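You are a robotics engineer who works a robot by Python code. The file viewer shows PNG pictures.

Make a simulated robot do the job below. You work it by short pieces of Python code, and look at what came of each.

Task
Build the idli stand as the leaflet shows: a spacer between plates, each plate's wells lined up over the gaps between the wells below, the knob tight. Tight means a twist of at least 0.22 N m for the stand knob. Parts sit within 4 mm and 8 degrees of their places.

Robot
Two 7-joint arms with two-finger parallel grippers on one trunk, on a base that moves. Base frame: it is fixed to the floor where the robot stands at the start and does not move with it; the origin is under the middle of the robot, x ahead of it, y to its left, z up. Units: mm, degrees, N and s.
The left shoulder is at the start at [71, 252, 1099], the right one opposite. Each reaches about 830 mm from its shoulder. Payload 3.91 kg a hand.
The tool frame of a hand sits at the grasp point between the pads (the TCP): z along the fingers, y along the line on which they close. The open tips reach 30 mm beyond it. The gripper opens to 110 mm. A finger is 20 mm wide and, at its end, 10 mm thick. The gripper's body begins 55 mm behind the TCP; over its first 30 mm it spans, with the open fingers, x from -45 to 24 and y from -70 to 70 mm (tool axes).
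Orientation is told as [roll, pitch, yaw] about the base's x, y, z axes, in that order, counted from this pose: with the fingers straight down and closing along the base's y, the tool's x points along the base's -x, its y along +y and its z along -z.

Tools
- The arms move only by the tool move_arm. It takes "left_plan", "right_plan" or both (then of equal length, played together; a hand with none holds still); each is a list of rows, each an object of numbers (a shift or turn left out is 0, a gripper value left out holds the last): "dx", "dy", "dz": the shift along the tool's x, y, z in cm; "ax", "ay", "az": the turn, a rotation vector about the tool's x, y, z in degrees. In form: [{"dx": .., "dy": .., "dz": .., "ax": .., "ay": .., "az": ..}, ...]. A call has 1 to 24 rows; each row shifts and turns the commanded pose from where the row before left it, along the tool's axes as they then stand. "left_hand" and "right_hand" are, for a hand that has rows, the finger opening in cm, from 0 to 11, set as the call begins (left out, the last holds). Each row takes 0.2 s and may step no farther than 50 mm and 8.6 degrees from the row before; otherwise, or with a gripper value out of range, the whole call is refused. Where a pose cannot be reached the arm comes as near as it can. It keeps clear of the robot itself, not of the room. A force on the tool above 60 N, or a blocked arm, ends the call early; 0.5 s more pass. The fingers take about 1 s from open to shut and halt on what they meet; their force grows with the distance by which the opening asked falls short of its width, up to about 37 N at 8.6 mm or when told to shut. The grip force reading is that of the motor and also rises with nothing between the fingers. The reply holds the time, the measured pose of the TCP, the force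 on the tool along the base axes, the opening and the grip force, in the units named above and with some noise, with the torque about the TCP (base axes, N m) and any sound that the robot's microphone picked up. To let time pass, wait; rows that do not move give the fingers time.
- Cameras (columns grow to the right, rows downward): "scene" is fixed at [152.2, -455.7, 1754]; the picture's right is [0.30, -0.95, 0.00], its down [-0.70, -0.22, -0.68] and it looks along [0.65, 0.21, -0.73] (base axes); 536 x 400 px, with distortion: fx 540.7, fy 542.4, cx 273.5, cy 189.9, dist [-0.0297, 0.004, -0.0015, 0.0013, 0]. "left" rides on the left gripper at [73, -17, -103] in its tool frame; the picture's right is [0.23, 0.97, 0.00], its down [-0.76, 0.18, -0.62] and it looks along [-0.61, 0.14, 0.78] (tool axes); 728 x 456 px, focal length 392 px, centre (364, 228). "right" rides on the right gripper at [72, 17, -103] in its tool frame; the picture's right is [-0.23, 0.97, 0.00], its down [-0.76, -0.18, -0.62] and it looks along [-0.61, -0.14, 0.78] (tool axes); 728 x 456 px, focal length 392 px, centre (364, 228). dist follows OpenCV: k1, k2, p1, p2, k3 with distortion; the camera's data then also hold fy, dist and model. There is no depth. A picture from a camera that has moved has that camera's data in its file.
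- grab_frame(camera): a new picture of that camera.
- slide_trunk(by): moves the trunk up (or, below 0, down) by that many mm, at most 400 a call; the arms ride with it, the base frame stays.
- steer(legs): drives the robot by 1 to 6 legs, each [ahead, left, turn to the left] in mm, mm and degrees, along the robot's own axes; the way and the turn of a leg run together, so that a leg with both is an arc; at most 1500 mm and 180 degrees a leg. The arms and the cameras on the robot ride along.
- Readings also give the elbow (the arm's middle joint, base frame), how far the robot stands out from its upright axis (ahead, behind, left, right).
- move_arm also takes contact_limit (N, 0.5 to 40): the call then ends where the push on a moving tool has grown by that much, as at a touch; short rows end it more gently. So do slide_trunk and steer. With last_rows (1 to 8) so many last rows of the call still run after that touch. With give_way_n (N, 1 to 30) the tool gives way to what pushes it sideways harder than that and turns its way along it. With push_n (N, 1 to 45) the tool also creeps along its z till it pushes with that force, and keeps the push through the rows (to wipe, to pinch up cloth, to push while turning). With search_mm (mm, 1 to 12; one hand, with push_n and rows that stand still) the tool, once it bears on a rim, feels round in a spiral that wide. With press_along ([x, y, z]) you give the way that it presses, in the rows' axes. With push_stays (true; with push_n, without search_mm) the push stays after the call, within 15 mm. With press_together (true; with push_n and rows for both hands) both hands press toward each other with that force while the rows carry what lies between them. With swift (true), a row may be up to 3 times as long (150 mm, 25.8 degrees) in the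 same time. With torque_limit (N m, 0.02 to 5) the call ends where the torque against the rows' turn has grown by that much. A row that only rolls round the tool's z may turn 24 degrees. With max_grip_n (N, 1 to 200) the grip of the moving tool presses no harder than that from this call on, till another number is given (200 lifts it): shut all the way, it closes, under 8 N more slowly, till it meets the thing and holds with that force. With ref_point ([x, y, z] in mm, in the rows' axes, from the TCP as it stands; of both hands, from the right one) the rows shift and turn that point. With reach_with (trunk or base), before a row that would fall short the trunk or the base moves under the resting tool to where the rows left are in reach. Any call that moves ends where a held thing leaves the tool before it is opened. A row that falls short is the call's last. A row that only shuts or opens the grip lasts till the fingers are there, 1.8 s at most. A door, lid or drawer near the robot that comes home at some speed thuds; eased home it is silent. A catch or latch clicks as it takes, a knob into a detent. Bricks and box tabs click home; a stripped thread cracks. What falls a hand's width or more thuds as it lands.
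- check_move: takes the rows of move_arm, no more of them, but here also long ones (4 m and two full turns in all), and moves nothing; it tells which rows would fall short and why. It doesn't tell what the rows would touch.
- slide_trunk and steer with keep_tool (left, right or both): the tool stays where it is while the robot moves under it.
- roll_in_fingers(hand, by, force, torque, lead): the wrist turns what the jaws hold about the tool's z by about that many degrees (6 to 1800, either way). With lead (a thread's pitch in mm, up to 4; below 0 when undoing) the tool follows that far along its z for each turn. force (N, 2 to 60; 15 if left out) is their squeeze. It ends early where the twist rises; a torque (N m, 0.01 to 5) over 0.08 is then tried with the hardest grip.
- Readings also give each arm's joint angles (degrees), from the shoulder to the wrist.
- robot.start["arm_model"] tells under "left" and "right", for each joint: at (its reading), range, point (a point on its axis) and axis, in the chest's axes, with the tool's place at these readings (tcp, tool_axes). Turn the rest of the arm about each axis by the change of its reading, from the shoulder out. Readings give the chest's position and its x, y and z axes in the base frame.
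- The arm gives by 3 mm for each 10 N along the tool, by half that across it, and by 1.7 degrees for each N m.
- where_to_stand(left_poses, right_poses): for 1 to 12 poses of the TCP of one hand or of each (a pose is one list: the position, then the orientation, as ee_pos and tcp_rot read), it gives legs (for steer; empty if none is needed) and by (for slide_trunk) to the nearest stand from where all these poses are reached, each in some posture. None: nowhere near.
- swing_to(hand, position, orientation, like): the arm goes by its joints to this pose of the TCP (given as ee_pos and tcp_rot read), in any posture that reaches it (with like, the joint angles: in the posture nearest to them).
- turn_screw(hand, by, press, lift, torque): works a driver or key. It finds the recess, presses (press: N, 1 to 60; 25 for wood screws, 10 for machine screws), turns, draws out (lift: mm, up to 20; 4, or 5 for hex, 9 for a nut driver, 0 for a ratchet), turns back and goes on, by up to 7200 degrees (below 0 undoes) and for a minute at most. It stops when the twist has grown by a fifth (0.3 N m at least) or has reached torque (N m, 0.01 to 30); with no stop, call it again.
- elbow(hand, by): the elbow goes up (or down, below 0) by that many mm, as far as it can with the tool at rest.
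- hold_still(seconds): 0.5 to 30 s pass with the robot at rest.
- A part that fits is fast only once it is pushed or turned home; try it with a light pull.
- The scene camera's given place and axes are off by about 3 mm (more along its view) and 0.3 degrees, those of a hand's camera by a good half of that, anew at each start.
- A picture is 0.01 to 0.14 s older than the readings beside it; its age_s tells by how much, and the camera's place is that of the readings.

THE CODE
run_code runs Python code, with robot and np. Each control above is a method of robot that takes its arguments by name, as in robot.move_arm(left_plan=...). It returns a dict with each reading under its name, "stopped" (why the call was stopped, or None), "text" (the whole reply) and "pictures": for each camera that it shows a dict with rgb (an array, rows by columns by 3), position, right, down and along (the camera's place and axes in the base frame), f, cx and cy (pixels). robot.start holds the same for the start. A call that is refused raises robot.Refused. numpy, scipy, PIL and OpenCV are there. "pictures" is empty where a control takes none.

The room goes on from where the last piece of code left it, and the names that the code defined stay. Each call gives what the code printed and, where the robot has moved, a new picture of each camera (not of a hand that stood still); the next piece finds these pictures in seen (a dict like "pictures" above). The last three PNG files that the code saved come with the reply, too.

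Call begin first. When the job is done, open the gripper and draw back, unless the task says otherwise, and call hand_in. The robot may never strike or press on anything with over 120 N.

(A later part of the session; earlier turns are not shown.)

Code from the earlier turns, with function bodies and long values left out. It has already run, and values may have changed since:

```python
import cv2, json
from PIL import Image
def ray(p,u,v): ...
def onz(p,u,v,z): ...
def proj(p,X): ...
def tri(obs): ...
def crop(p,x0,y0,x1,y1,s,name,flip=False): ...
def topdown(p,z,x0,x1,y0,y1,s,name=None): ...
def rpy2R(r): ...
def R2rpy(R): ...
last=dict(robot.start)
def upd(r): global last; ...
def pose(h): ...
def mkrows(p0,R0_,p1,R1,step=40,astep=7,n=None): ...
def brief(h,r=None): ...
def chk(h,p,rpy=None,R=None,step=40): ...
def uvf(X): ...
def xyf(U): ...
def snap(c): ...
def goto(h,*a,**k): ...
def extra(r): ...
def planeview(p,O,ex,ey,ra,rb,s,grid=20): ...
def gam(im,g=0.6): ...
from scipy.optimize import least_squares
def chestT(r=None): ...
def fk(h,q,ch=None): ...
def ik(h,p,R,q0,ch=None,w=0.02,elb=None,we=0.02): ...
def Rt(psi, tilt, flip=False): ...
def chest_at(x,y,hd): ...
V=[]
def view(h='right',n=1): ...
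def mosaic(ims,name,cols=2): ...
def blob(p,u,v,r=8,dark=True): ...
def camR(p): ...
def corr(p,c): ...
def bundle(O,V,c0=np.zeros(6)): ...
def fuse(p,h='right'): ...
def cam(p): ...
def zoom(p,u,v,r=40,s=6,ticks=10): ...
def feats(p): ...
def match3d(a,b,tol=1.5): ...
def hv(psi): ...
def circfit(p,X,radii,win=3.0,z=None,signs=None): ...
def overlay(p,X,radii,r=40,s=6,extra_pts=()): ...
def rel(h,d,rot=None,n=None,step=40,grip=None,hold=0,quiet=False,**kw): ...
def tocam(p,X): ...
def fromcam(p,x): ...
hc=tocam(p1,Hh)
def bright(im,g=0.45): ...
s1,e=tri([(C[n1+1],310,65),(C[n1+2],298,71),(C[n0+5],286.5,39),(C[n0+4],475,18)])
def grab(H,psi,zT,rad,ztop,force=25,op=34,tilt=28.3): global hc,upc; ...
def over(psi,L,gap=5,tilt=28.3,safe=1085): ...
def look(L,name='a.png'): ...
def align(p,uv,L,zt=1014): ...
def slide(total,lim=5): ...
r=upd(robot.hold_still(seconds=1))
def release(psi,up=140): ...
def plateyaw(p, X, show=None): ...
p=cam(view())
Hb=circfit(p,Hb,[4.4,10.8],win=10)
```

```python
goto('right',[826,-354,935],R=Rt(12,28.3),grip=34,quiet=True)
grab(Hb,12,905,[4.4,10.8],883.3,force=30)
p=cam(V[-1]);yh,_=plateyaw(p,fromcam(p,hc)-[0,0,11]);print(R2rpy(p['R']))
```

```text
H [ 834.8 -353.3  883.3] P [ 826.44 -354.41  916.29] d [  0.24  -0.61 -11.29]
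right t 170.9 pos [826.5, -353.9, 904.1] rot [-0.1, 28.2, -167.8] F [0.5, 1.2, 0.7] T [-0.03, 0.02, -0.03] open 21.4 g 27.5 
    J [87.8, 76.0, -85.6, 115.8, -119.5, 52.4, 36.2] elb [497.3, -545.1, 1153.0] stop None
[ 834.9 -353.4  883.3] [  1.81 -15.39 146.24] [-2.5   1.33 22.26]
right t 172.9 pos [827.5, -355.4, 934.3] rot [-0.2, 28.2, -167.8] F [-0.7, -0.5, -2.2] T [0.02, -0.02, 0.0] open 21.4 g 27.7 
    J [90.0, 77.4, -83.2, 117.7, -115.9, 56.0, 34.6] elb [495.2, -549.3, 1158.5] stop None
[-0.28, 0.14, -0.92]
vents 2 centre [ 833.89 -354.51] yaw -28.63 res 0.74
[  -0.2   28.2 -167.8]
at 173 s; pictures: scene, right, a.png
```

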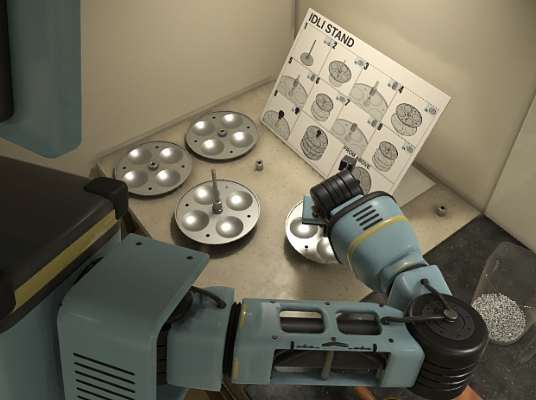

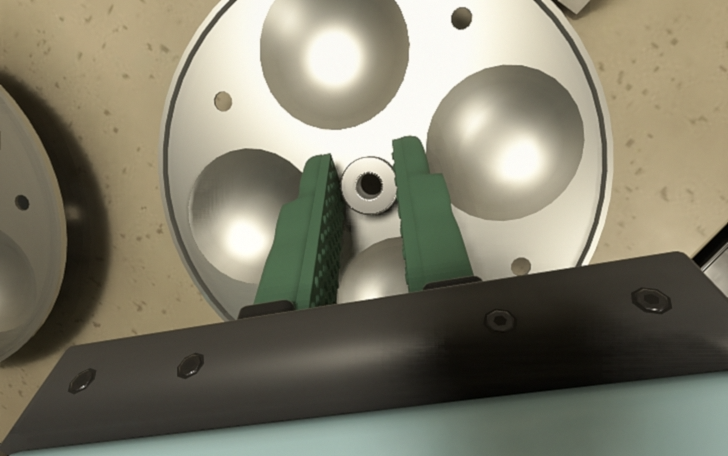

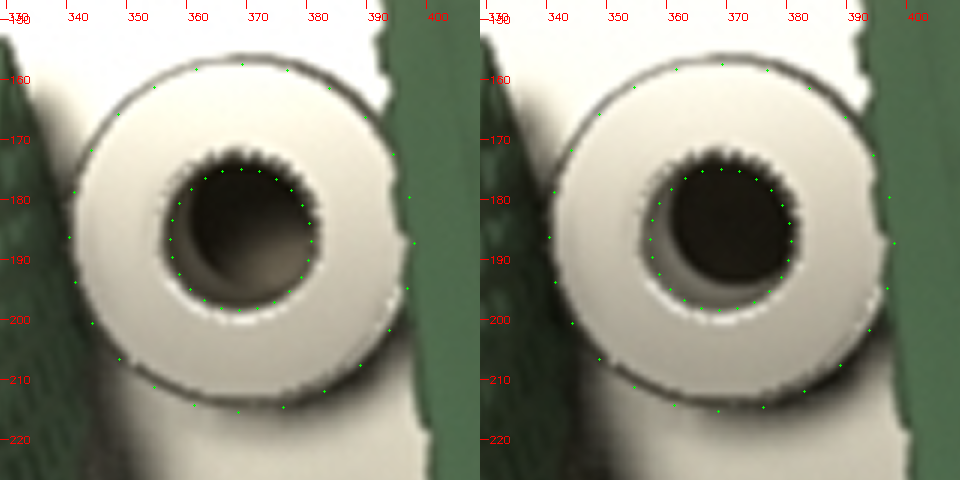

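```python
def sethc(u,v):
    global hc
    hc=np.array([(u-364)/392,(v-228)/392,1])*hc[2]
sethc(368.8,185.3)
rod=np.array([815.6,-117.7,1014])
p=over(0,12)
plateyaw(p,fromcam(p,hc)-[0,0,11])
```

```text
right t 180.0 pos [808.3, -118.8, 1050.7] rot [0.1, 28.3, 180.0] F [0.4, -0.1, -2.2] T [0.01, 0.02, 0.03] open 21.4 g 27.6 
    J [107.2, 39.6, -81.5, 126.4, -116.8, 94.4, 84.0] elb [669.1, -422.0, 1181.3] stop None
bottom [ 815.68 -119.23 1016.69] up [-0.  0.  1.]
axis px [[372.4  182.29]]
vents 2 centre [ 815.57 -119.45] yaw -40.15 res 0.28
at 181 s; pictures: scene, right, a.png
```

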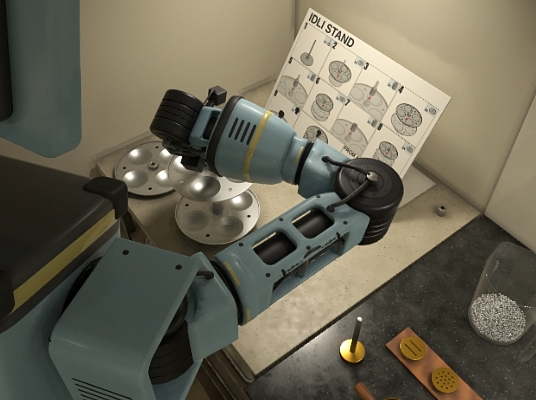

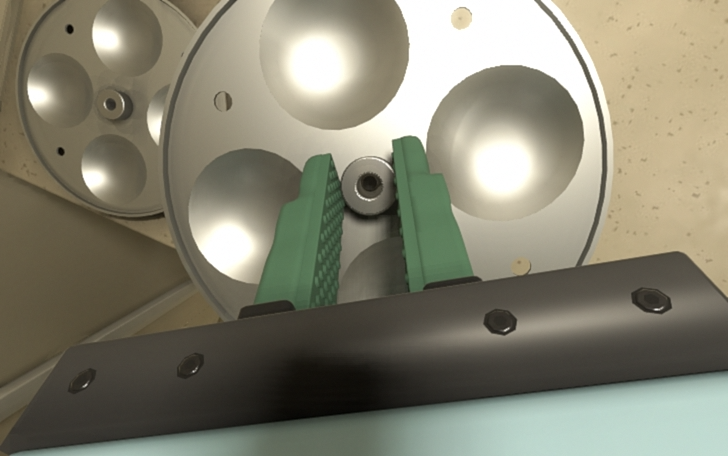

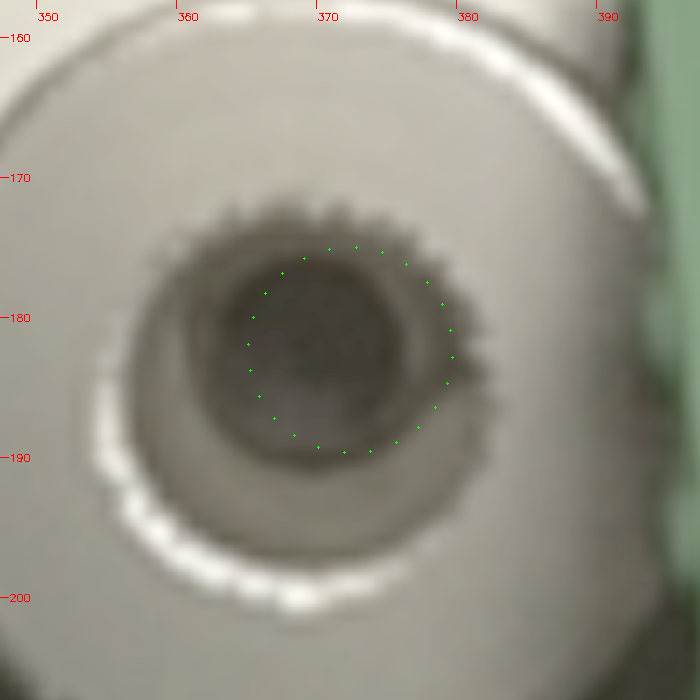

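```python
d=align(p,(369.2,182.3),12)
rel('right',[d[0]*0.85,d[1]*0.85,0],hold=2)
p=look(12)
```

```text
rod seen [ 815.93 -117.94 1014.  ] bottom [ 815.68 -119.23 1016.69] d [ 0.25  1.29 -2.69]
right t 181.2 pos [807.7, -117.2, 1050.8] rot [0.0, 28.4, -180.1] F [-0.1, 0.2, -0.9] T [-0.03, 0.01, 0.0] open 21.4 g 28.6 
    J [107.3, 39.4, -81.5, 126.3, -116.7, 94.5, 84.1] elb [669.7, -421.2, 1180.5] stop None
bottom [ 815.47 -118.18 1017.52] up [-0.  0.  1.]
axis px [[372.6  182.15]]
at 182 s; pictures: scene, a.png
```

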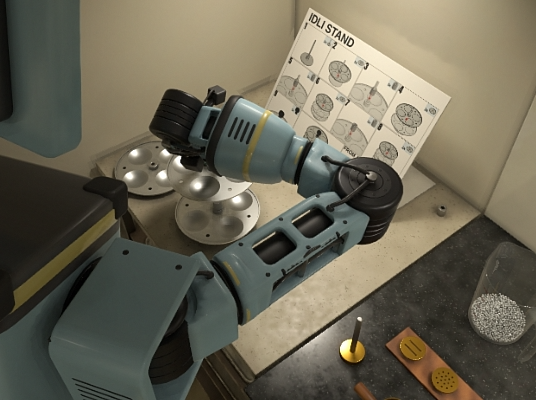

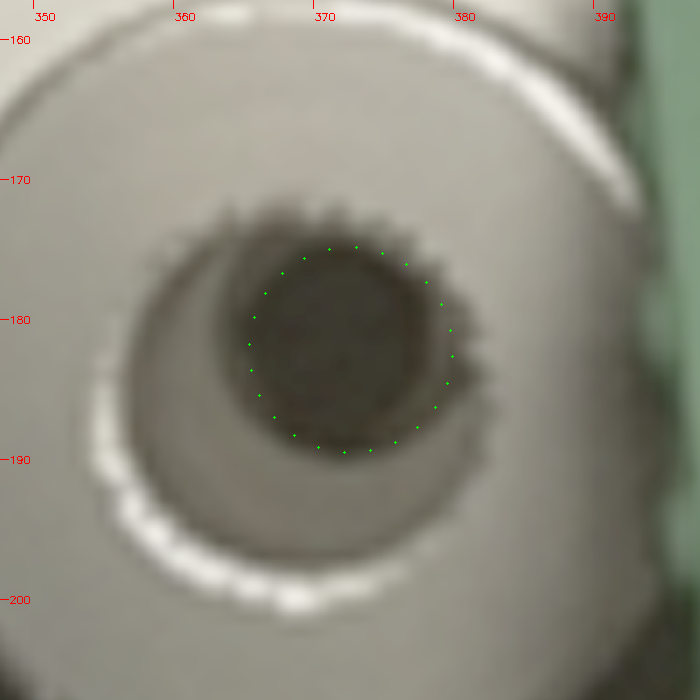

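```python
rel('right',[0.5,0.3,0],hold=1,quiet=True)
slide(95,lim=6)
```

```text
>> stopped in row 7 (right hand): the force on the tool changed by as much as was asked; the commanded pose now lies on the row's line, as far along as the tool got
[806.7, -116.7, 1031.6] None
at 184 s; pictures: scene, right
```

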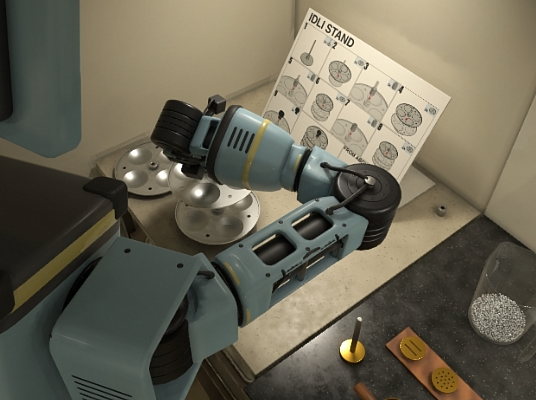

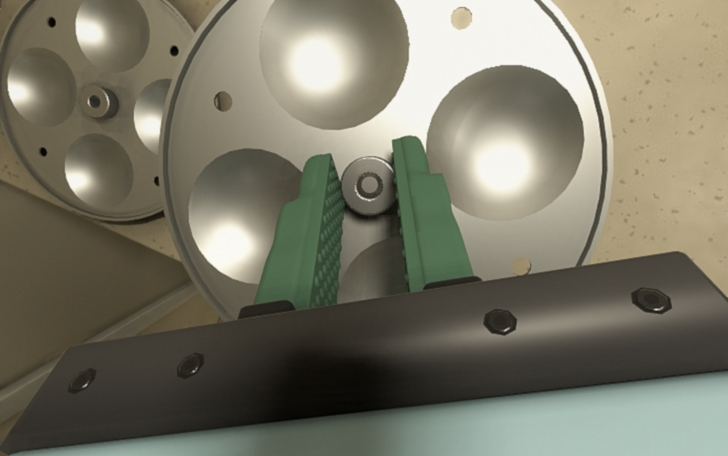

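```python
r=upd(robot.hold_still(seconds=1));print(r.get('right_mean force'));brief('right')
p=look(12)
```

```text
[-0.05, -0.23, 0.5]
right t 185.1 pos [806.7, -116.7, 1031.6] rot [0.1, 28.7, 180.0] F [0.7, -0.3, 0.3] T [0.01, -0.03, 0.01] open 21.4 g 27.0 
    J [105.0, 39.4, -82.8, 126.6, -120.0, 93.4, 84.7] elb [669.1, -421.6, 1169.2] stop None
bottom [ 815.71 -117.9   998.53] up [-0.01  0.    1.  ]
axis px [[367.88 185.68]]
at 186 s; pictures: scene, a.png
```

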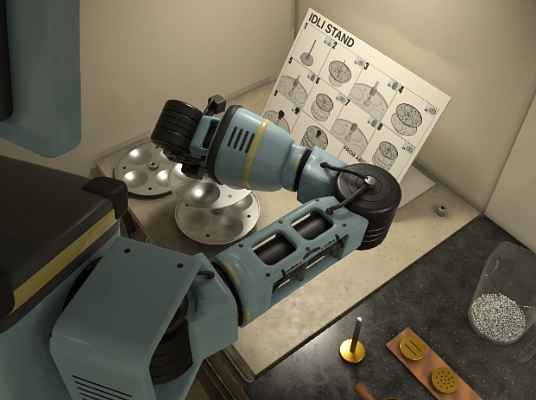

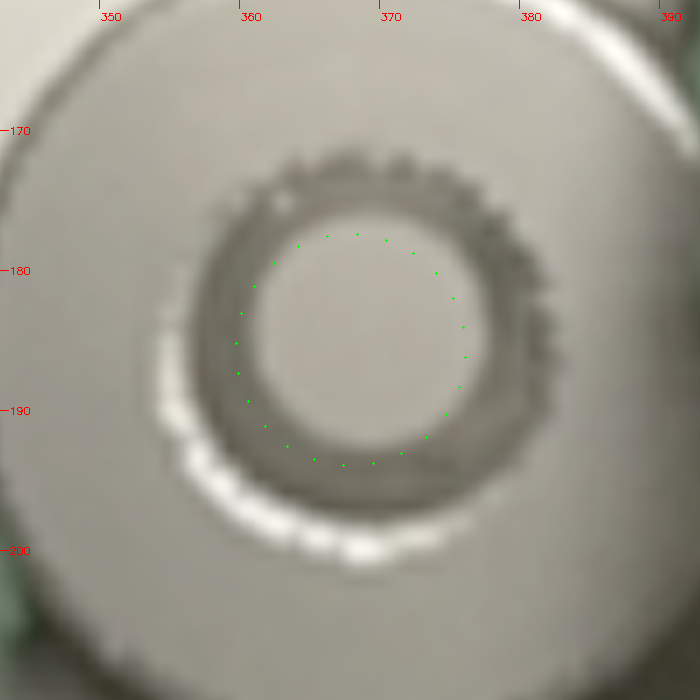

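```python
d=align(p,(369.3,184.3),12)
rel('right',[d[0],d[1],1],hold=2,quiet=True)
slide(77.5,lim=6)
```

```text
rod seen [ 816.09 -118.51 1014.  ] bottom [ 815.71 -117.9   998.53] d [ 0.39 -0.61 15.47]
[808.1, -117.8, 1007.3] [0.02, 0.01, -1.06]
[808.2, -116.9, 983.4] [0.16, -0.21, -1.07]
[807.8, -117.8, 959.3] [0.39, 0.07, -1.21]
  >> stopped in row 8 (right hand): the force on the tool changed by as much as was asked; the commanded pose now lies on the row's line, as far along as the tool got
[-0.29, 0.31, 0.18]
right t 194.6 pos [807.1, -117.4, 954.9] rot [0.1, 28.4, 179.9] F [0.3, 1.4, -1.1] T [0.02, 0.01, 0.0] open 21.4 g 28.0 
    J [97.6, 39.6, -89.1, 125.1, -130.8, 87.7, 86.2] elb [663.7, -420.6, 1130.9] stop None
top [ 814.89 -118.38  934.23]
at 195 s; pictures: scene, right
```

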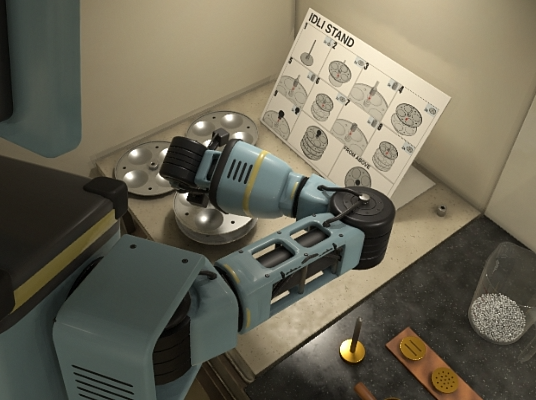

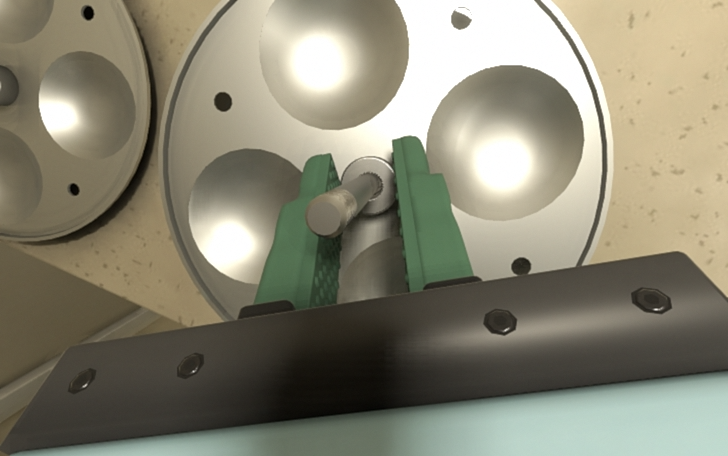

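```python
release(0)
p=cam(view());y2,_=plateyaw(p,np.array([815.5,-117.8,923.2]))
def boxpts(x,y,z,st=6):
    g=[np.linspace(a,b,max(2,int(np.ceil((b-a)/st))+1)) for a,b in (x,y,z)]
    P=np.stack(np.meshgrid(*g,indexing='ij'),-1).reshape(-1,3)
    m=np.zeros(len(P),bool)
    for i,(a,b) in enumerate((x,y,z)): m|=(P[:,i]==a)|(P[:,i]==b)
    return P[m]
def cylpts(r,z0,z1,st=6):
    return np.array([[r*np.cos(t),r*np.sin(t),z] for z in np.arange(z0,z1+1,st) for t in np.linspace(0,2*np.pi,36,endpoint=False)])
def sph(r,n=300):
    i=np.arange(n)+.5;ph=np.arccos(1-2*i/n);th=np.pi*(1+5**.5)*i
    return r*np.stack([np.cos(th)*np.sin(ph),np.sin(th)*np.sin(ph),np.cos(ph)],1)
def handpts(op,h='right'):
    s=1 if h=='right' else -1
    d=dict(body=boxpts((-24,24),(-55.5,55.5),(-103,-53)),box=boxpts((-45,-24),(-25,25),(-96,-56)),flange=cylpts(36,-160,-103),
      cam=boxpts((57,95),tuple(sorted((0*s,37*s))),(-142,-97)),stalk=boxpts((30,60),tuple(sorted((0*s,20*s))),(-142,-115)),wrist=sph(55)+[0,0,-190],
      fing=np.vstack([boxpts((-10,10),(op/2,op/2+10),(3,31),4),boxpts((-10,10),(-op/2-10,-op/2),(3,31),4),boxpts((-12,12),(op/2,op/2+15),(-53,3)),boxpts((-12,12),(-op/2-15,-op/2),(-53,3))]))
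    return d
def sdbox(P,lo,hi):
    q=np.maximum(lo-P,P-hi);return np.linalg.norm(np.maximum(q,0),axis=1)+np.minimum(q.max(1),0)
def sdcyl(P,c,r,z0,z1):
    a=np.hypot(P[:,0]-c[0],P[:,1]-c[1])-r;b=np.maximum(z0-P[:,2],P[:,2]-z1)
    return np.hypot(np.maximum(a,0),np.maximum(b,0))+np.minimum(np.maximum(a,b),0)
W=dict(wallv=705,backu=1209,lfv=(160,587),lfb=(1003,860),lft=(1151,1128),stack=927)
def UV(P): return uvf(P.T).T
def obst(P):
    U=UV(P);b=np.array(W['lfb'],float);t=np.array(W['lft'],float);L=np.linalg.norm(t-b);e=(t-b)/L;n=np.array([e[1],-e[0]])
    Q=np.stack([(U[:,[0,2]]-b)@e,U[:,1],(U[:,[0,2]]-b)@n],1)
    return dict(wall=W['wallv']-U[:,1],back=W['backu']-U[:,0],leaf=sdbox(Q,np.array([0,W['lfv'][0],-1]),np.array([L,W['lfv'][1],4])),
       stack=sdcyl(P,rod,90,860,W['stack']),rod=sdcyl(P,rod,4,860,1014),table=np.where(U[:,0]>560,P[:,2]-860,999))
def clear(T,R,op,h='right',top=4,skip=()):
    out=[]
    for k,P in handpts(op,h).items():
        for o,d in obst(np.array(T)+P@R.T).items():
            if (k,o) not in skip and o not in skip: out.append((round(float(d.min()),1),k,o))
    return sorted(out)[:top]
for psi in (0,20,40,50,-30):
    T=s1-8.3*hv(psi);T[2]=897;print(psi,clear(T,Rt(psi,28.3),34), ik('right',T,Rt(psi,28.3),last['right_joint angles'])[:2])
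```

```text
vents 3 centre [ 814.85 -117.23] yaw -40.22 res 0.11
0 [(5.0, 'fing', 'table'), (8.2, 'box', 'stack'), (28.9, 'body', 'stack'), (39.3, 'wrist', 'rod')] (array([  95.1 ,   30.57,  -88.47,   82.75, -126.84,   66.13,   59.7 ]), 0.009900656298257326)
20 [(5.0, 'fing', 'table'), (10.4, 'box', 'stack'), (15.2, 'body', 'stack'), (35.2, 'fing', 'stack')] (array([  94.02,   34.05,  -86.49,   82.27, -118.32,   58.15,   34.02]), 0.017159089652378917)
40 [(5.0, 'fing', 'table'), (11.5, 'body', 'stack'), (27.8, 'box', 'stack'), (37.3, 'fing', 'stack')] (array([  90.76,   34.82,  -80.13,   77.64, -106.61,   56.7 ,    2.51]), 0.027973775716990393)
50 [(5.0, 'fing', 'table'), (15.3, 'body', 'stack'), (40.2, 'box', 'stack'), (41.4, 'fing', 'stack')] (array([  88.67,   33.86,  -75.47,   73.81, -101.32,   59.2 ,  -13.81]), 0.03289808817084189)
-30 [(5.0, 'fing', 'table'), (7.1, 'box', 'stack'), (22.7, 'body', 'stack'), (38.0, 'fing', 'stack')] (array([  95.72,   22.33,  -88.82,   75.68, -130.78,   80.44,   88.39]), 0.009387158935543954)
at 199 s; pictures: scene, right
```

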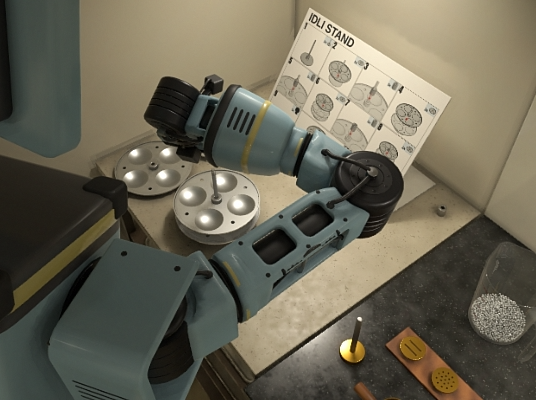

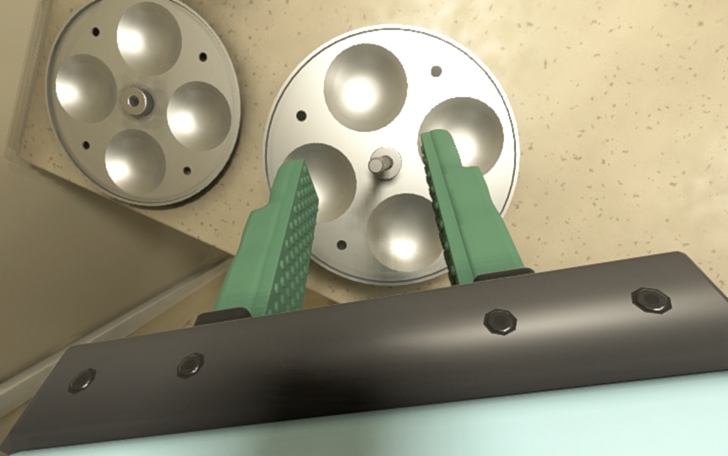

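```python
goto('right',[970,-160,1070],R=Rt(50,28.3),quiet=True);view()
T=s1-8.3*hv(50);T[2]=950
goto('right',T,R=Rt(50,28.3),step=25,grip=40)
p=cam(view());H=circfit(p,[*s1[:2],880],[4.7,8.8]);print(H)
Image.fromarray(overlay(p,H,[4.7,8.8])).save('b.png')
if np.linalg.norm(H[:2]-s1[:2])<2.5: grab(H,50,897,[4.7,8.8],880)
```

```text
right t 203.0 pos [986.2, -154.8, 948.3] rot [0.2, 28.0, -130.0] F [-0.6, 0.0, -0.4] T [0.03, 0.03, -0.02] open 39.9 g 0.1 
    J [95.6, 35.2, -78.7, 76.9, -97.7, 62.1, -10.7] elb [672.8, -399.5, 1126.2] stop None
[ 990.19 -149.59  880.  ]
H [ 989.89 -150.79  880.  ] P [ 984.47 -158.6   911.78] d [  0.08   1.45 -14.78]
right t 208.2 pos [984.8, -157.8, 895.7] rot [-0.1, 28.2, -130.2] F [-0.4, -0.3, 0.2] T [-0.02, -0.02, 0.02] open 16.0 g 20.9 
    J [90.7, 34.3, -79.5, 73.8, -99.0, 57.0, -13.2] elb [672.0, -393.9, 1100.7] stop None
[ 991.09 -150.99  880.  ] [  0.72 -16.28 140.34] [ 0.74  0.44 18.21]
right t 210.2 pos [983.7, -158.3, 924.8] rot [-0.1, 28.2, -130.2] F [0.0, -0.9, 0.7] T [-0.01, -0.05, -0.02] open 16.0 g 21.1 
    J [93.1, 35.4, -78.6, 76.3, -98.3, 60.0, -11.7] elb [667.9, -400.8, 1109.7] stop None
[0.16, -0.56, -0.31]
at 211 s; pictures: scene, right, b.png, a.png
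```

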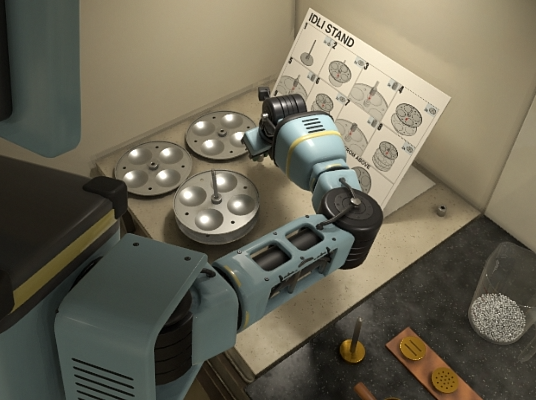

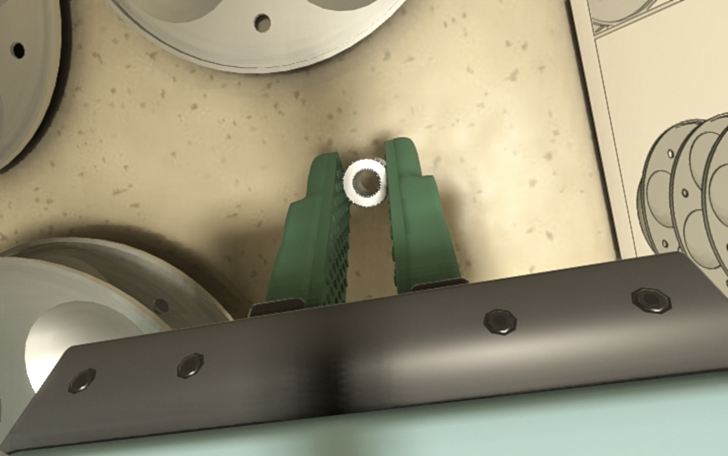

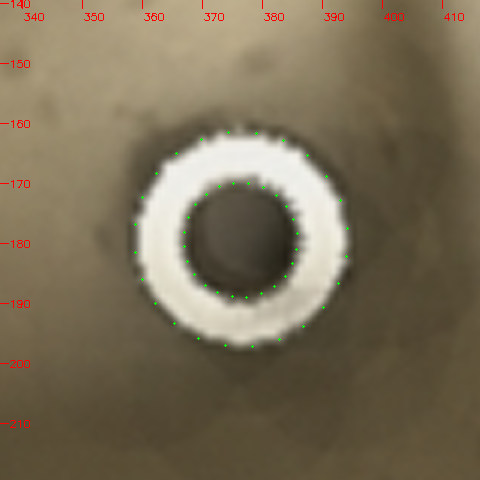

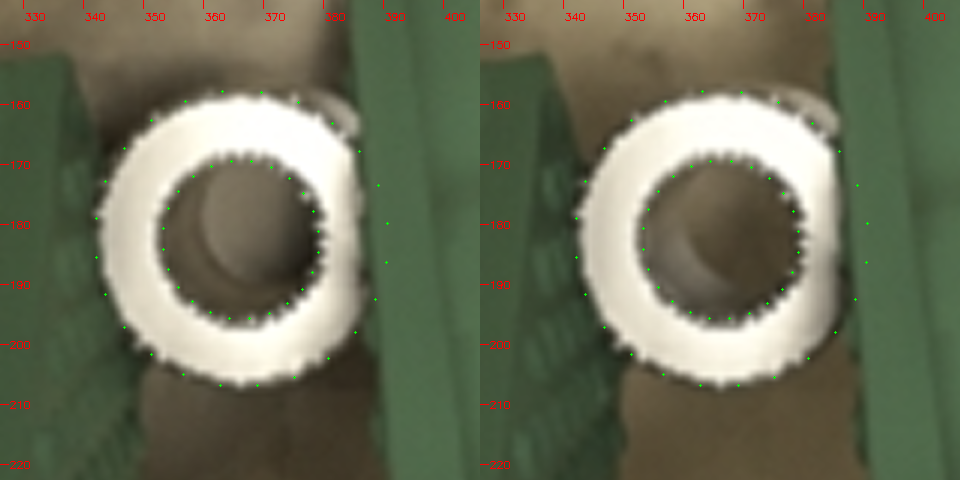

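```python
rel('right',[0,0,60],step=25,quiet=True)
rod=np.array([815.8,-118,1014])
p=over(15,20,gap=4)
```

```text
right t 217.7 pos [805.4, -119.1, 1052.6] rot [0.1, 28.4, -164.7] F [0.2, 0.6, -1.2] T [0.0, -0.01, -0.01] open 16.0 g 21.9 
    J [106.8, 43.9, -80.3, 127.6, -114.1, 86.3, 67.3] elb [654.2, -442.9, 1179.9] stop None
bottom [ 814.96 -116.76 1017.15] up [-0.  0.  1.]
axis px [[372.   178.28]]
at 218 s; pictures: scene, right, a.png
```

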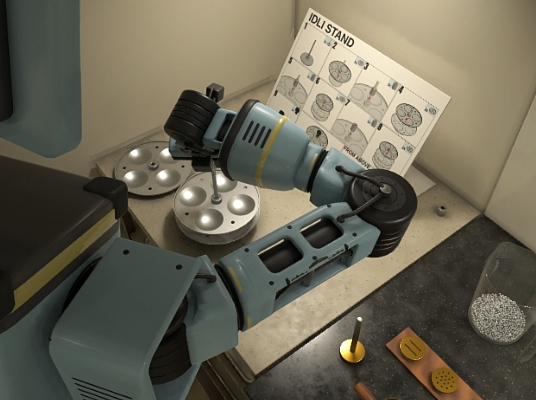

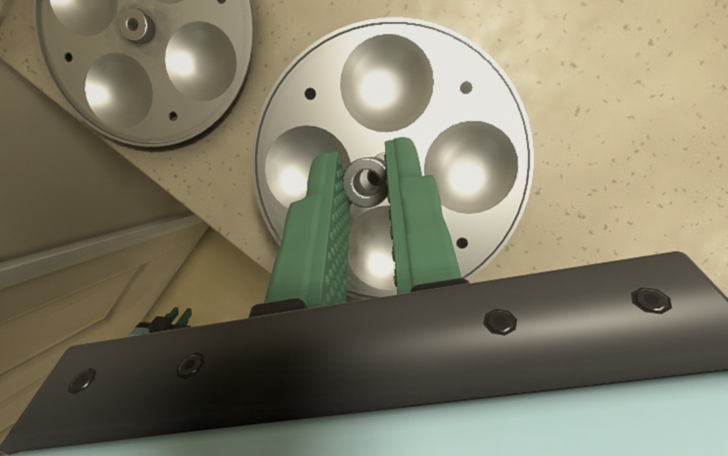

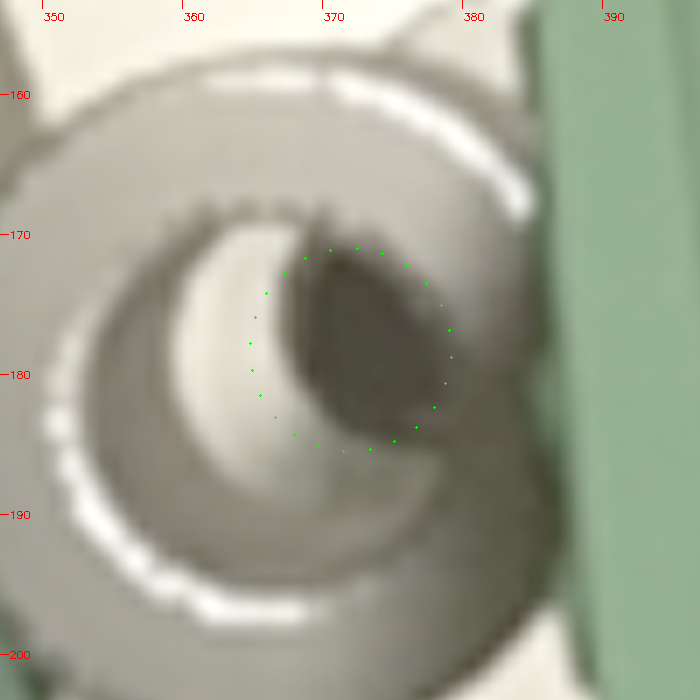

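```python
d=align(p,(375.4,176.7),20)
rel('right',[d[0]*0.85,d[1]*0.85,0],hold=2,quiet=True)
p=look(20,'b.png')
r=rel('right',[0,0,-15],n=5,contact_limit=5,hold=2);print(r.get('right_mean force'))
p=look(20)
```

```text
rod seen [ 815.71 -118.14 1014.  ] bottom [ 814.96 -116.76 1017.15] d [ 0.75 -1.37 -3.15]
bottom [ 814.77 -117.84 1017.1 ] up [-0.  0.  1.]
axis px [[371.99 178.29]]
right t 221.0 pos [805.9, -119.7, 1039.8] rot [0.2, 28.4, -164.6] F [1.1, -0.6, -0.4] T [-0.05, -0.02, -0.03] open 16.0 g 21.4 
    J [105.1, 44.2, -81.3, 127.8, -116.5, 85.4, 67.6] elb [653.5, -441.0, 1173.1] stop None
[1.68, -0.94, -0.11]
bottom [ 815.48 -117.55 1003.89] up [-0.  0.  1.]
axis px [[368.88 180.46]]
at 222 s; pictures: scene, right, b.png, a.png
```

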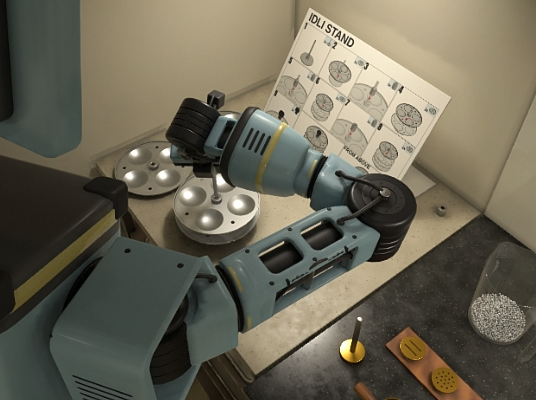

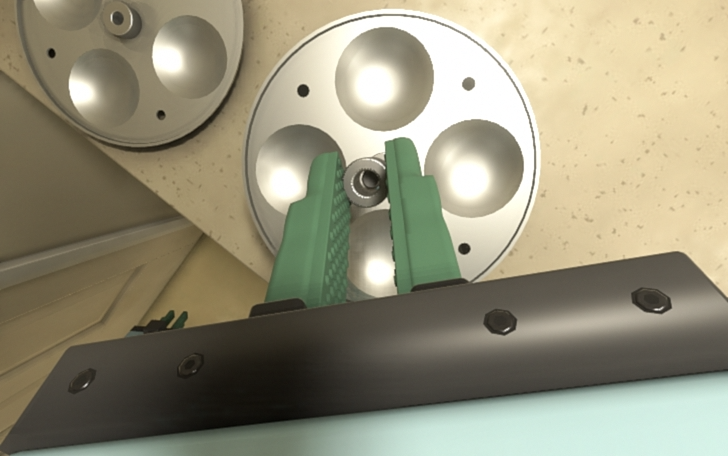

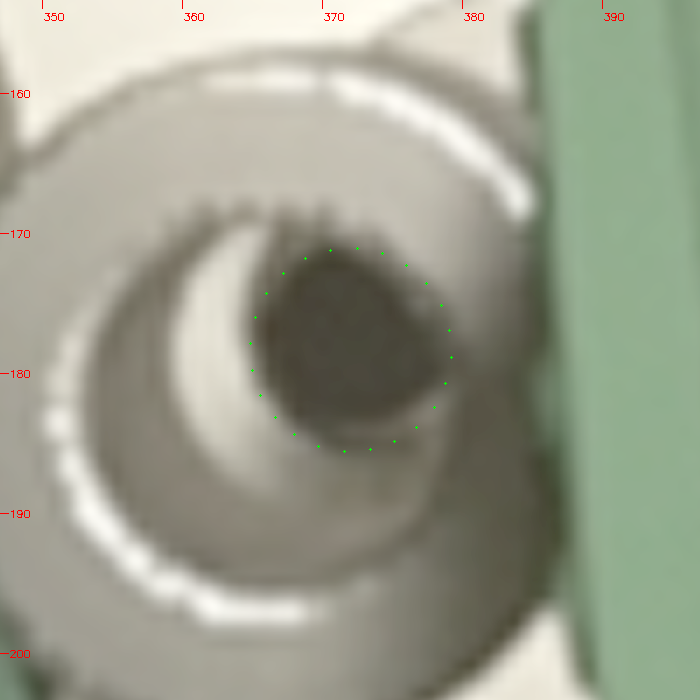

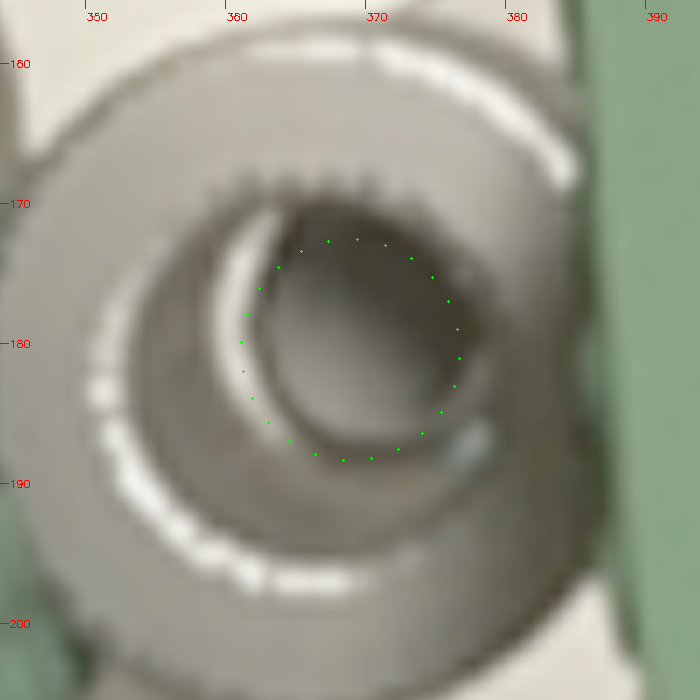

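```python
r=rel('right',[0.9,-0.5,0],hold=3,quiet=True);print(r.get('right_mean force'))
slide(69.5,lim=6)
```

```text
[0.08, -0.03, -0.53]
  >> stopped in row 4 (right hand): the force on the tool changed by as much as was asked; the commanded pose now lies on the row's line, as far along as the tool got
[806.0, -119.8, 1032.5] None
at 224 s; pictures: scene, right
```

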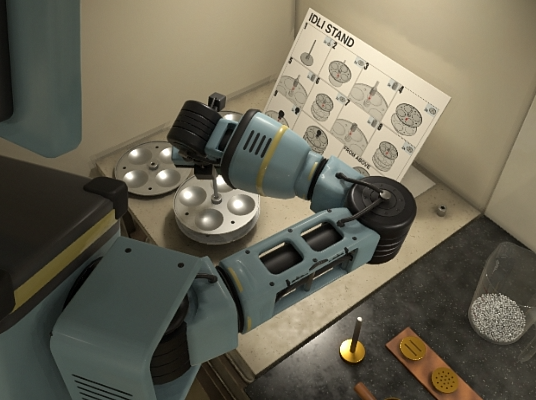

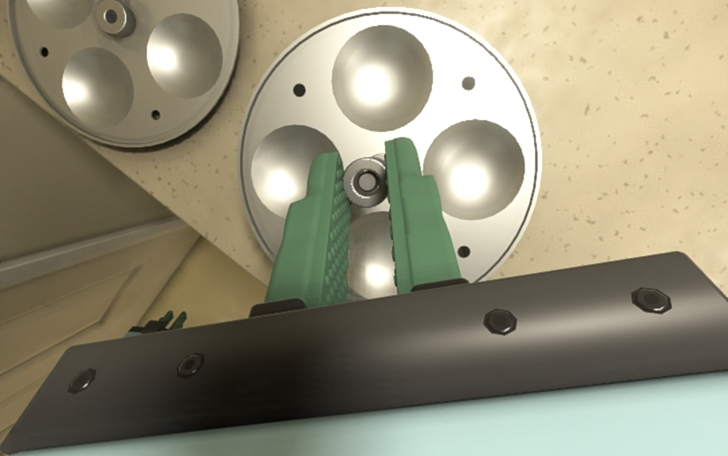

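```python
r=upd(robot.hold_still(seconds=1));print(r.get('right_mean force'));brief('right')
p=look(20)
```

```text
[0.05, 0.08, -0.03]
right t 224.6 pos [805.9, -119.7, 1032.7] rot [-0.1, 28.4, -164.6] F [-0.1, -0.5, -0.9] T [0.0, 0.02, -0.01] open 16.0 g 20.9 
    J [104.3, 44.3, -81.4, 127.7, -117.2, 85.0, 67.3] elb [650.7, -443.1, 1167.0] stop None
bottom [ 815.72 -117.75  997.15] up [-0.  0.  1.]
axis px [[366.95 181.74]]
at 225 s; pictures: scene, a.png
```

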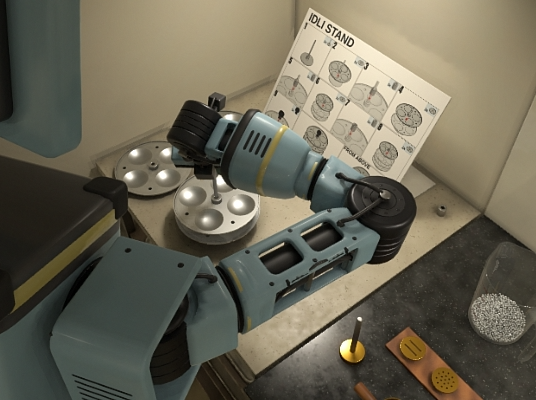

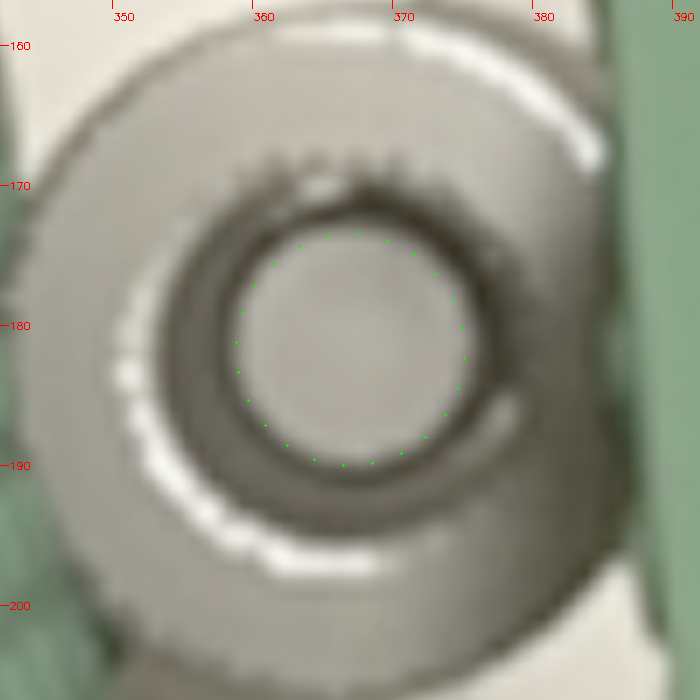

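```python
rel('right',[0.3,-0.1,0],hold=1,quiet=True)
slide(63,lim=6)
```

```text
[807.1, -120.0, 1006.9] [-0.25, -0.06, -0.53]
[807.9, -120.8, 991.2] [0.04, 0.29, -0.24]
[808.3, -118.6, 974.2] [0.29, -0.28, -0.5]
  >> stopped in row 9 (right hand): the force on the tool changed by as much as was asked; the commanded pose now lies on the row's line, as far along as the tool got
[-0.13, 0.02, 0.04]
right t 233.8 pos [807.1, -120.4, 969.6] rot [-0.1, 28.4, -164.6] F [-0.8, -0.1, 0.1] T [-0.02, 0.05, 0.02] open 16.0 g 20.6 
    J [96.7, 44.5, -85.4, 126.7, -127.1, 80.6, 68.1] elb [646.1, -443.7, 1132.3] stop None
top [ 815.97 -118.63  954.04]
at 234 s; pictures: scene, right
```

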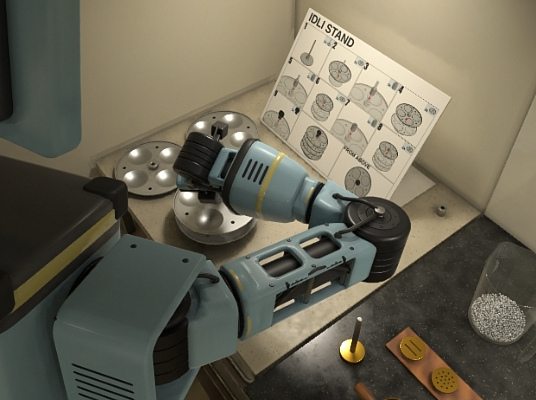

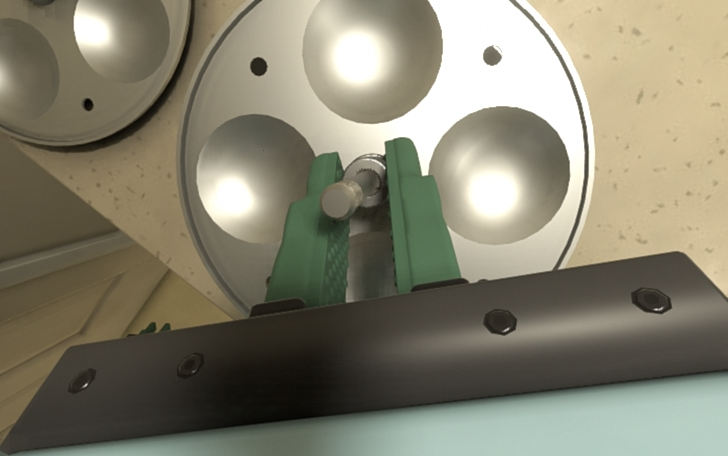

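```python
release(15)
def cappts(a,b,r):
    return np.vstack([sph(r,150)+a+(b-a)*t for t in np.linspace(0,1,12)])
def armclear(T,R,op,q0=None,ch=None,h='right',top=5,skip=()):
    q,e,pts=ik(h,np.array(T,float),R,q0 if q0 is not None else last[h+'_joint angles'],ch)
    out=clear(T,R,op,h,top,skip)
    for k,P in dict(fore=cappts(pts[3],pts[5]+(pts[3]-pts[5])*0.25,65),upper=cappts(pts[1],pts[3],62)).items():
        for o,d in obst(P).items():
            if o not in skip: out.append((round(float(d.min()),1),k,o))
    return q.round(),round(e,1),sorted(out)[:top]
goto('right',[890,30,1080],R=Rt(15,28.3),grip=60,quiet=True)
p=cam(view())
Hc=circfit(p,[908,80,883.3],[4.4,10.8],win=6);yc,_=plateyaw(p,Hc-[0,0,11]);print(Hc,uvf(Hc))
Hd=circfit(p,[1063,-27,883.3],[4.4,10.8],win=8);yd,_=plateyaw(p,Hd-[0,0,11]);print(Hd,uvf(Hd))
mosaic([overlay(p,Hc,[4.4,10.8]),overlay(p,Hd,[4.4,10.8])],'a.png')
for psi in (0,15,30,45):
    T=Hc-8.3*hv(psi);T[2]=905;print(psi,armclear(T,Rt(psi,28.3),34,skip=('table',)))
brief('right')
```

```text
vents 3 centre [907.83  81.28] yaw 19.82 res 0.11
[907.9  80.8 883.3] [697.36 586.94 883.3 ]
few vents 31.0
[1054.6  -35.4  883.3] [884.18 575.9  883.3 ]
0 (array([  96.,    1.,  -92.,   78., -132.,   80.,   81.]), 0.0, [(36.4, 'fore', 'rod'), (59.6, 'body', 'stack'), (79.7, 'body', 'wall'), (84.9, 'box', 'stack'), (85.5, 'fing', 'stack')])
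15 (array([  96.,    6.,  -92.,   82., -130.,   73.,   67.]), 0.0, [(29.4, 'fore', 'rod'), (53.3, 'body', 'stack'), (67.4, 'box', 'stack'), (79.2, 'fing', 'stack'), (87.6, 'flange', 'stack')])
30 (array([  96.,    9.,  -91.,   83., -126.,   66.,   51.]), 0.0, [(20.1, 'fore', 'rod'), (53.9, 'body', 'stack'), (54.1, 'box', 'stack'), (77.1, 'fing', 'stack'), (77.3, 'flange', 'stack')])
45 (array([  95.,   11.,  -90.,   82., -119.,   60.,   31.]), 0.0, [(15.4, 'fore', 'rod'), (47.9, 'box', 'stack'), (61.4, 'body', 'stack'), (70.2, 'flange', 'stack'), (79.7, 'fing', 'stack')])
right t 239.3 pos [890.6, 29.0, 1082.2] rot [0.0, 28.5, -165.1] F [0.8, -0.2, 0.7] T [0.01, -0.03, 0.01] open 59.9 g 0.1 
    J [110.5, 14.6, -80.4, 95.2, -115.0, 87.5, 64.2] elb [724.4, -288.1, 1194.2] stop None
at 240 s; pictures: scene, right, a.png
```

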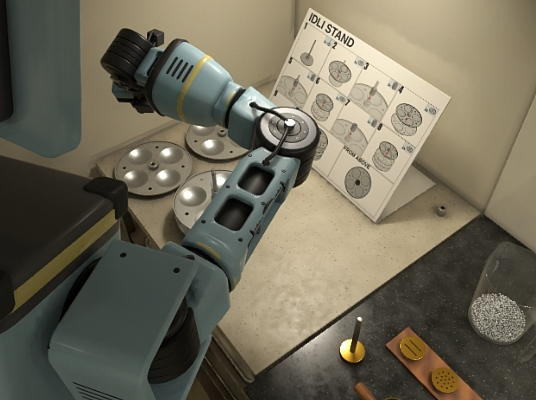

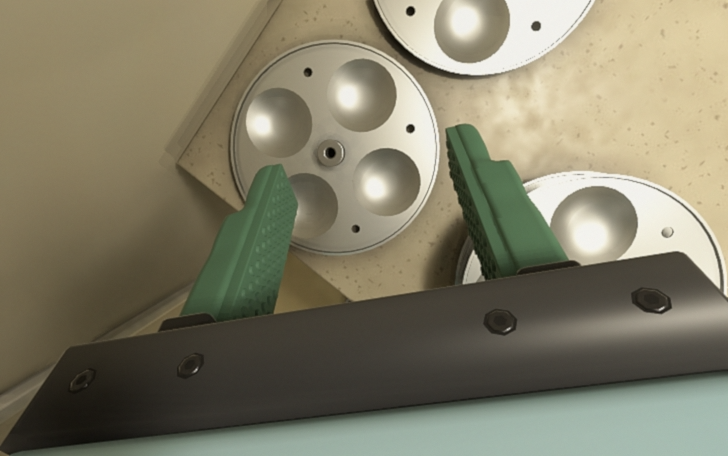

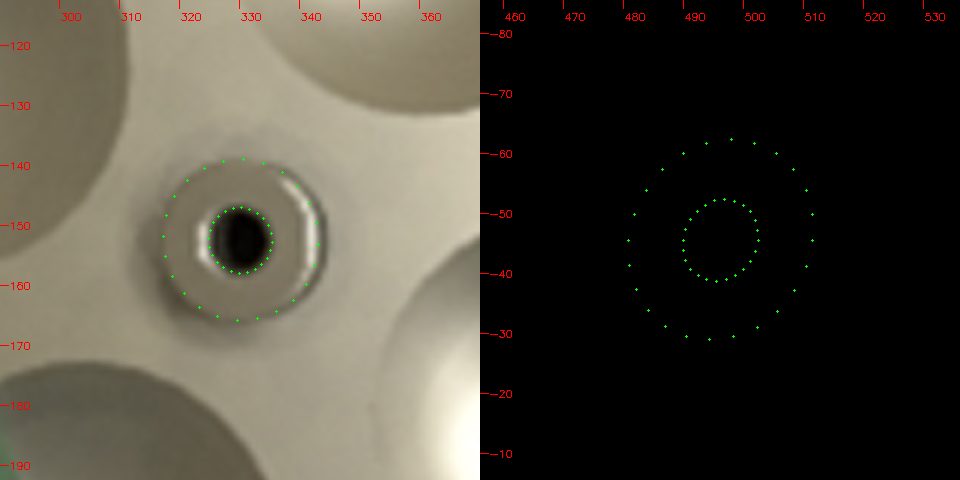

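```python
T=Hc-8.3*hv(10);T[2]=1060
goto('right',T,R=Rt(10,28.3),grip=36,quiet=True)
T[2]=945
goto('right',T,R=Rt(10,28.3),step=25)
P,R=pose('right');print(armclear(P,R,36,skip=('table',)));print(armclear(P-[0,0,40],R,36,skip=('table',)))
p=cam(view());Hc=circfit(p,Hc,[4.4,10.8]);yc,_=plateyaw(p,Hc-[0,0,11]);print(Hc)
```

```text
right t 242.3 pos [898.1, 79.6, 944.0] rot [0.3, 28.4, -170.0] F [0.1, 0.4, 0.0] T [-0.01, -0.01, 0.01] open 36.1 g 0.1 
    J [99.3, 5.0, -89.7, 83.9, -128.0, 78.7, 72.2] elb [722.3, -227.2, 1129.3] stop None
(array([  99.,    5.,  -90.,   84., -128.,   79.,   72.]), 0.0, [(54.7, 'fore', 'rod'), (74.4, 'body', 'stack'), (85.9, 'box', 'stack'), (88.0, 'body', 'wall'), (88.3, 'fing', 'wall')])
(array([  96.,    4.,  -92.,   81., -131.,   75.,   73.]), 0.0, [(32.0, 'fore', 'rod'), (54.3, 'body', 'stack'), (73.1, 'box', 'stack'), (79.7, 'fing', 'stack'), (88.0, 'body', 'wall')])
vents 2 centre [907.26  80.85] yaw 19.69 res 0.1
[907.5  80.8 883.3]
at 243 s; pictures: scene, right
```

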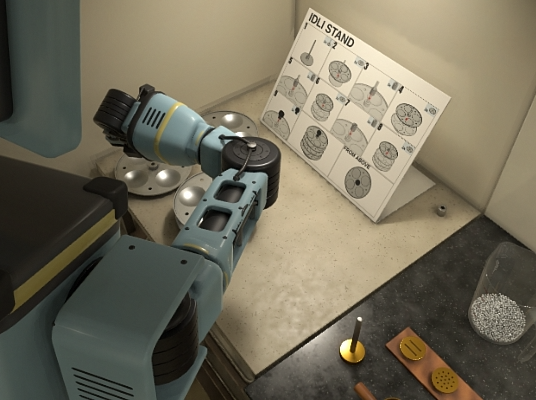

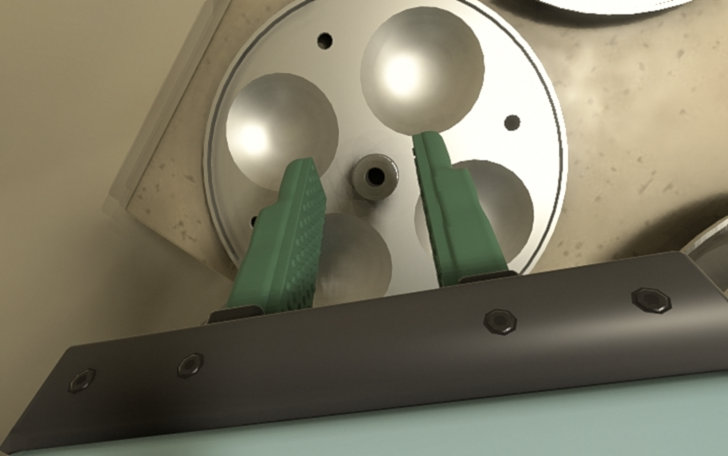

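```python
grab(Hc,10,905,[4.4,10.8],883.3,force=30)
p=cam(V[-1]);yh,_=plateyaw(p,fromcam(p,hc)-[0,0,11]);print(R2rpy(p['R']))
```

```text
H [907.7  80.  883.3] P [899.99  78.58 917.73] d [ -0.47  -0.02 -12.73]
right t 247.0 pos [900.3, 78.4, 904.0] rot [-0.3, 27.7, -170.2] F [0.1, -0.3, 0.2] T [0.01, 0.04, 0.03] open 21.0 g 28.2 
    J [95.8, 4.6, -91.5, 81.1, -130.5, 75.1, 72.0] elb [718.1, -229.3, 1105.9] stop None
[907.9  79.6 883.3] [  1.42 -15.85 146.32] [-2.81  0.23 21.9 ]
right t 249.0 pos [899.8, 77.8, 934.8] rot [-0.3, 27.7, -170.2] F [1.0, -0.4, -1.7] T [0.01, 0.03, -0.01] open 21.0 g 28.5 
    J [98.2, 5.2, -89.6, 83.1, -128.3, 77.9, 71.6] elb [718.3, -233.5, 1121.3] stop None
[-0.09, 0.13, -1.44]
vents 2 centre [907.35  78.78] yaw 19.85 res 0.06
[  -0.3   27.7 -170.2]
at 250 s; pictures: scene, right, a.png
```

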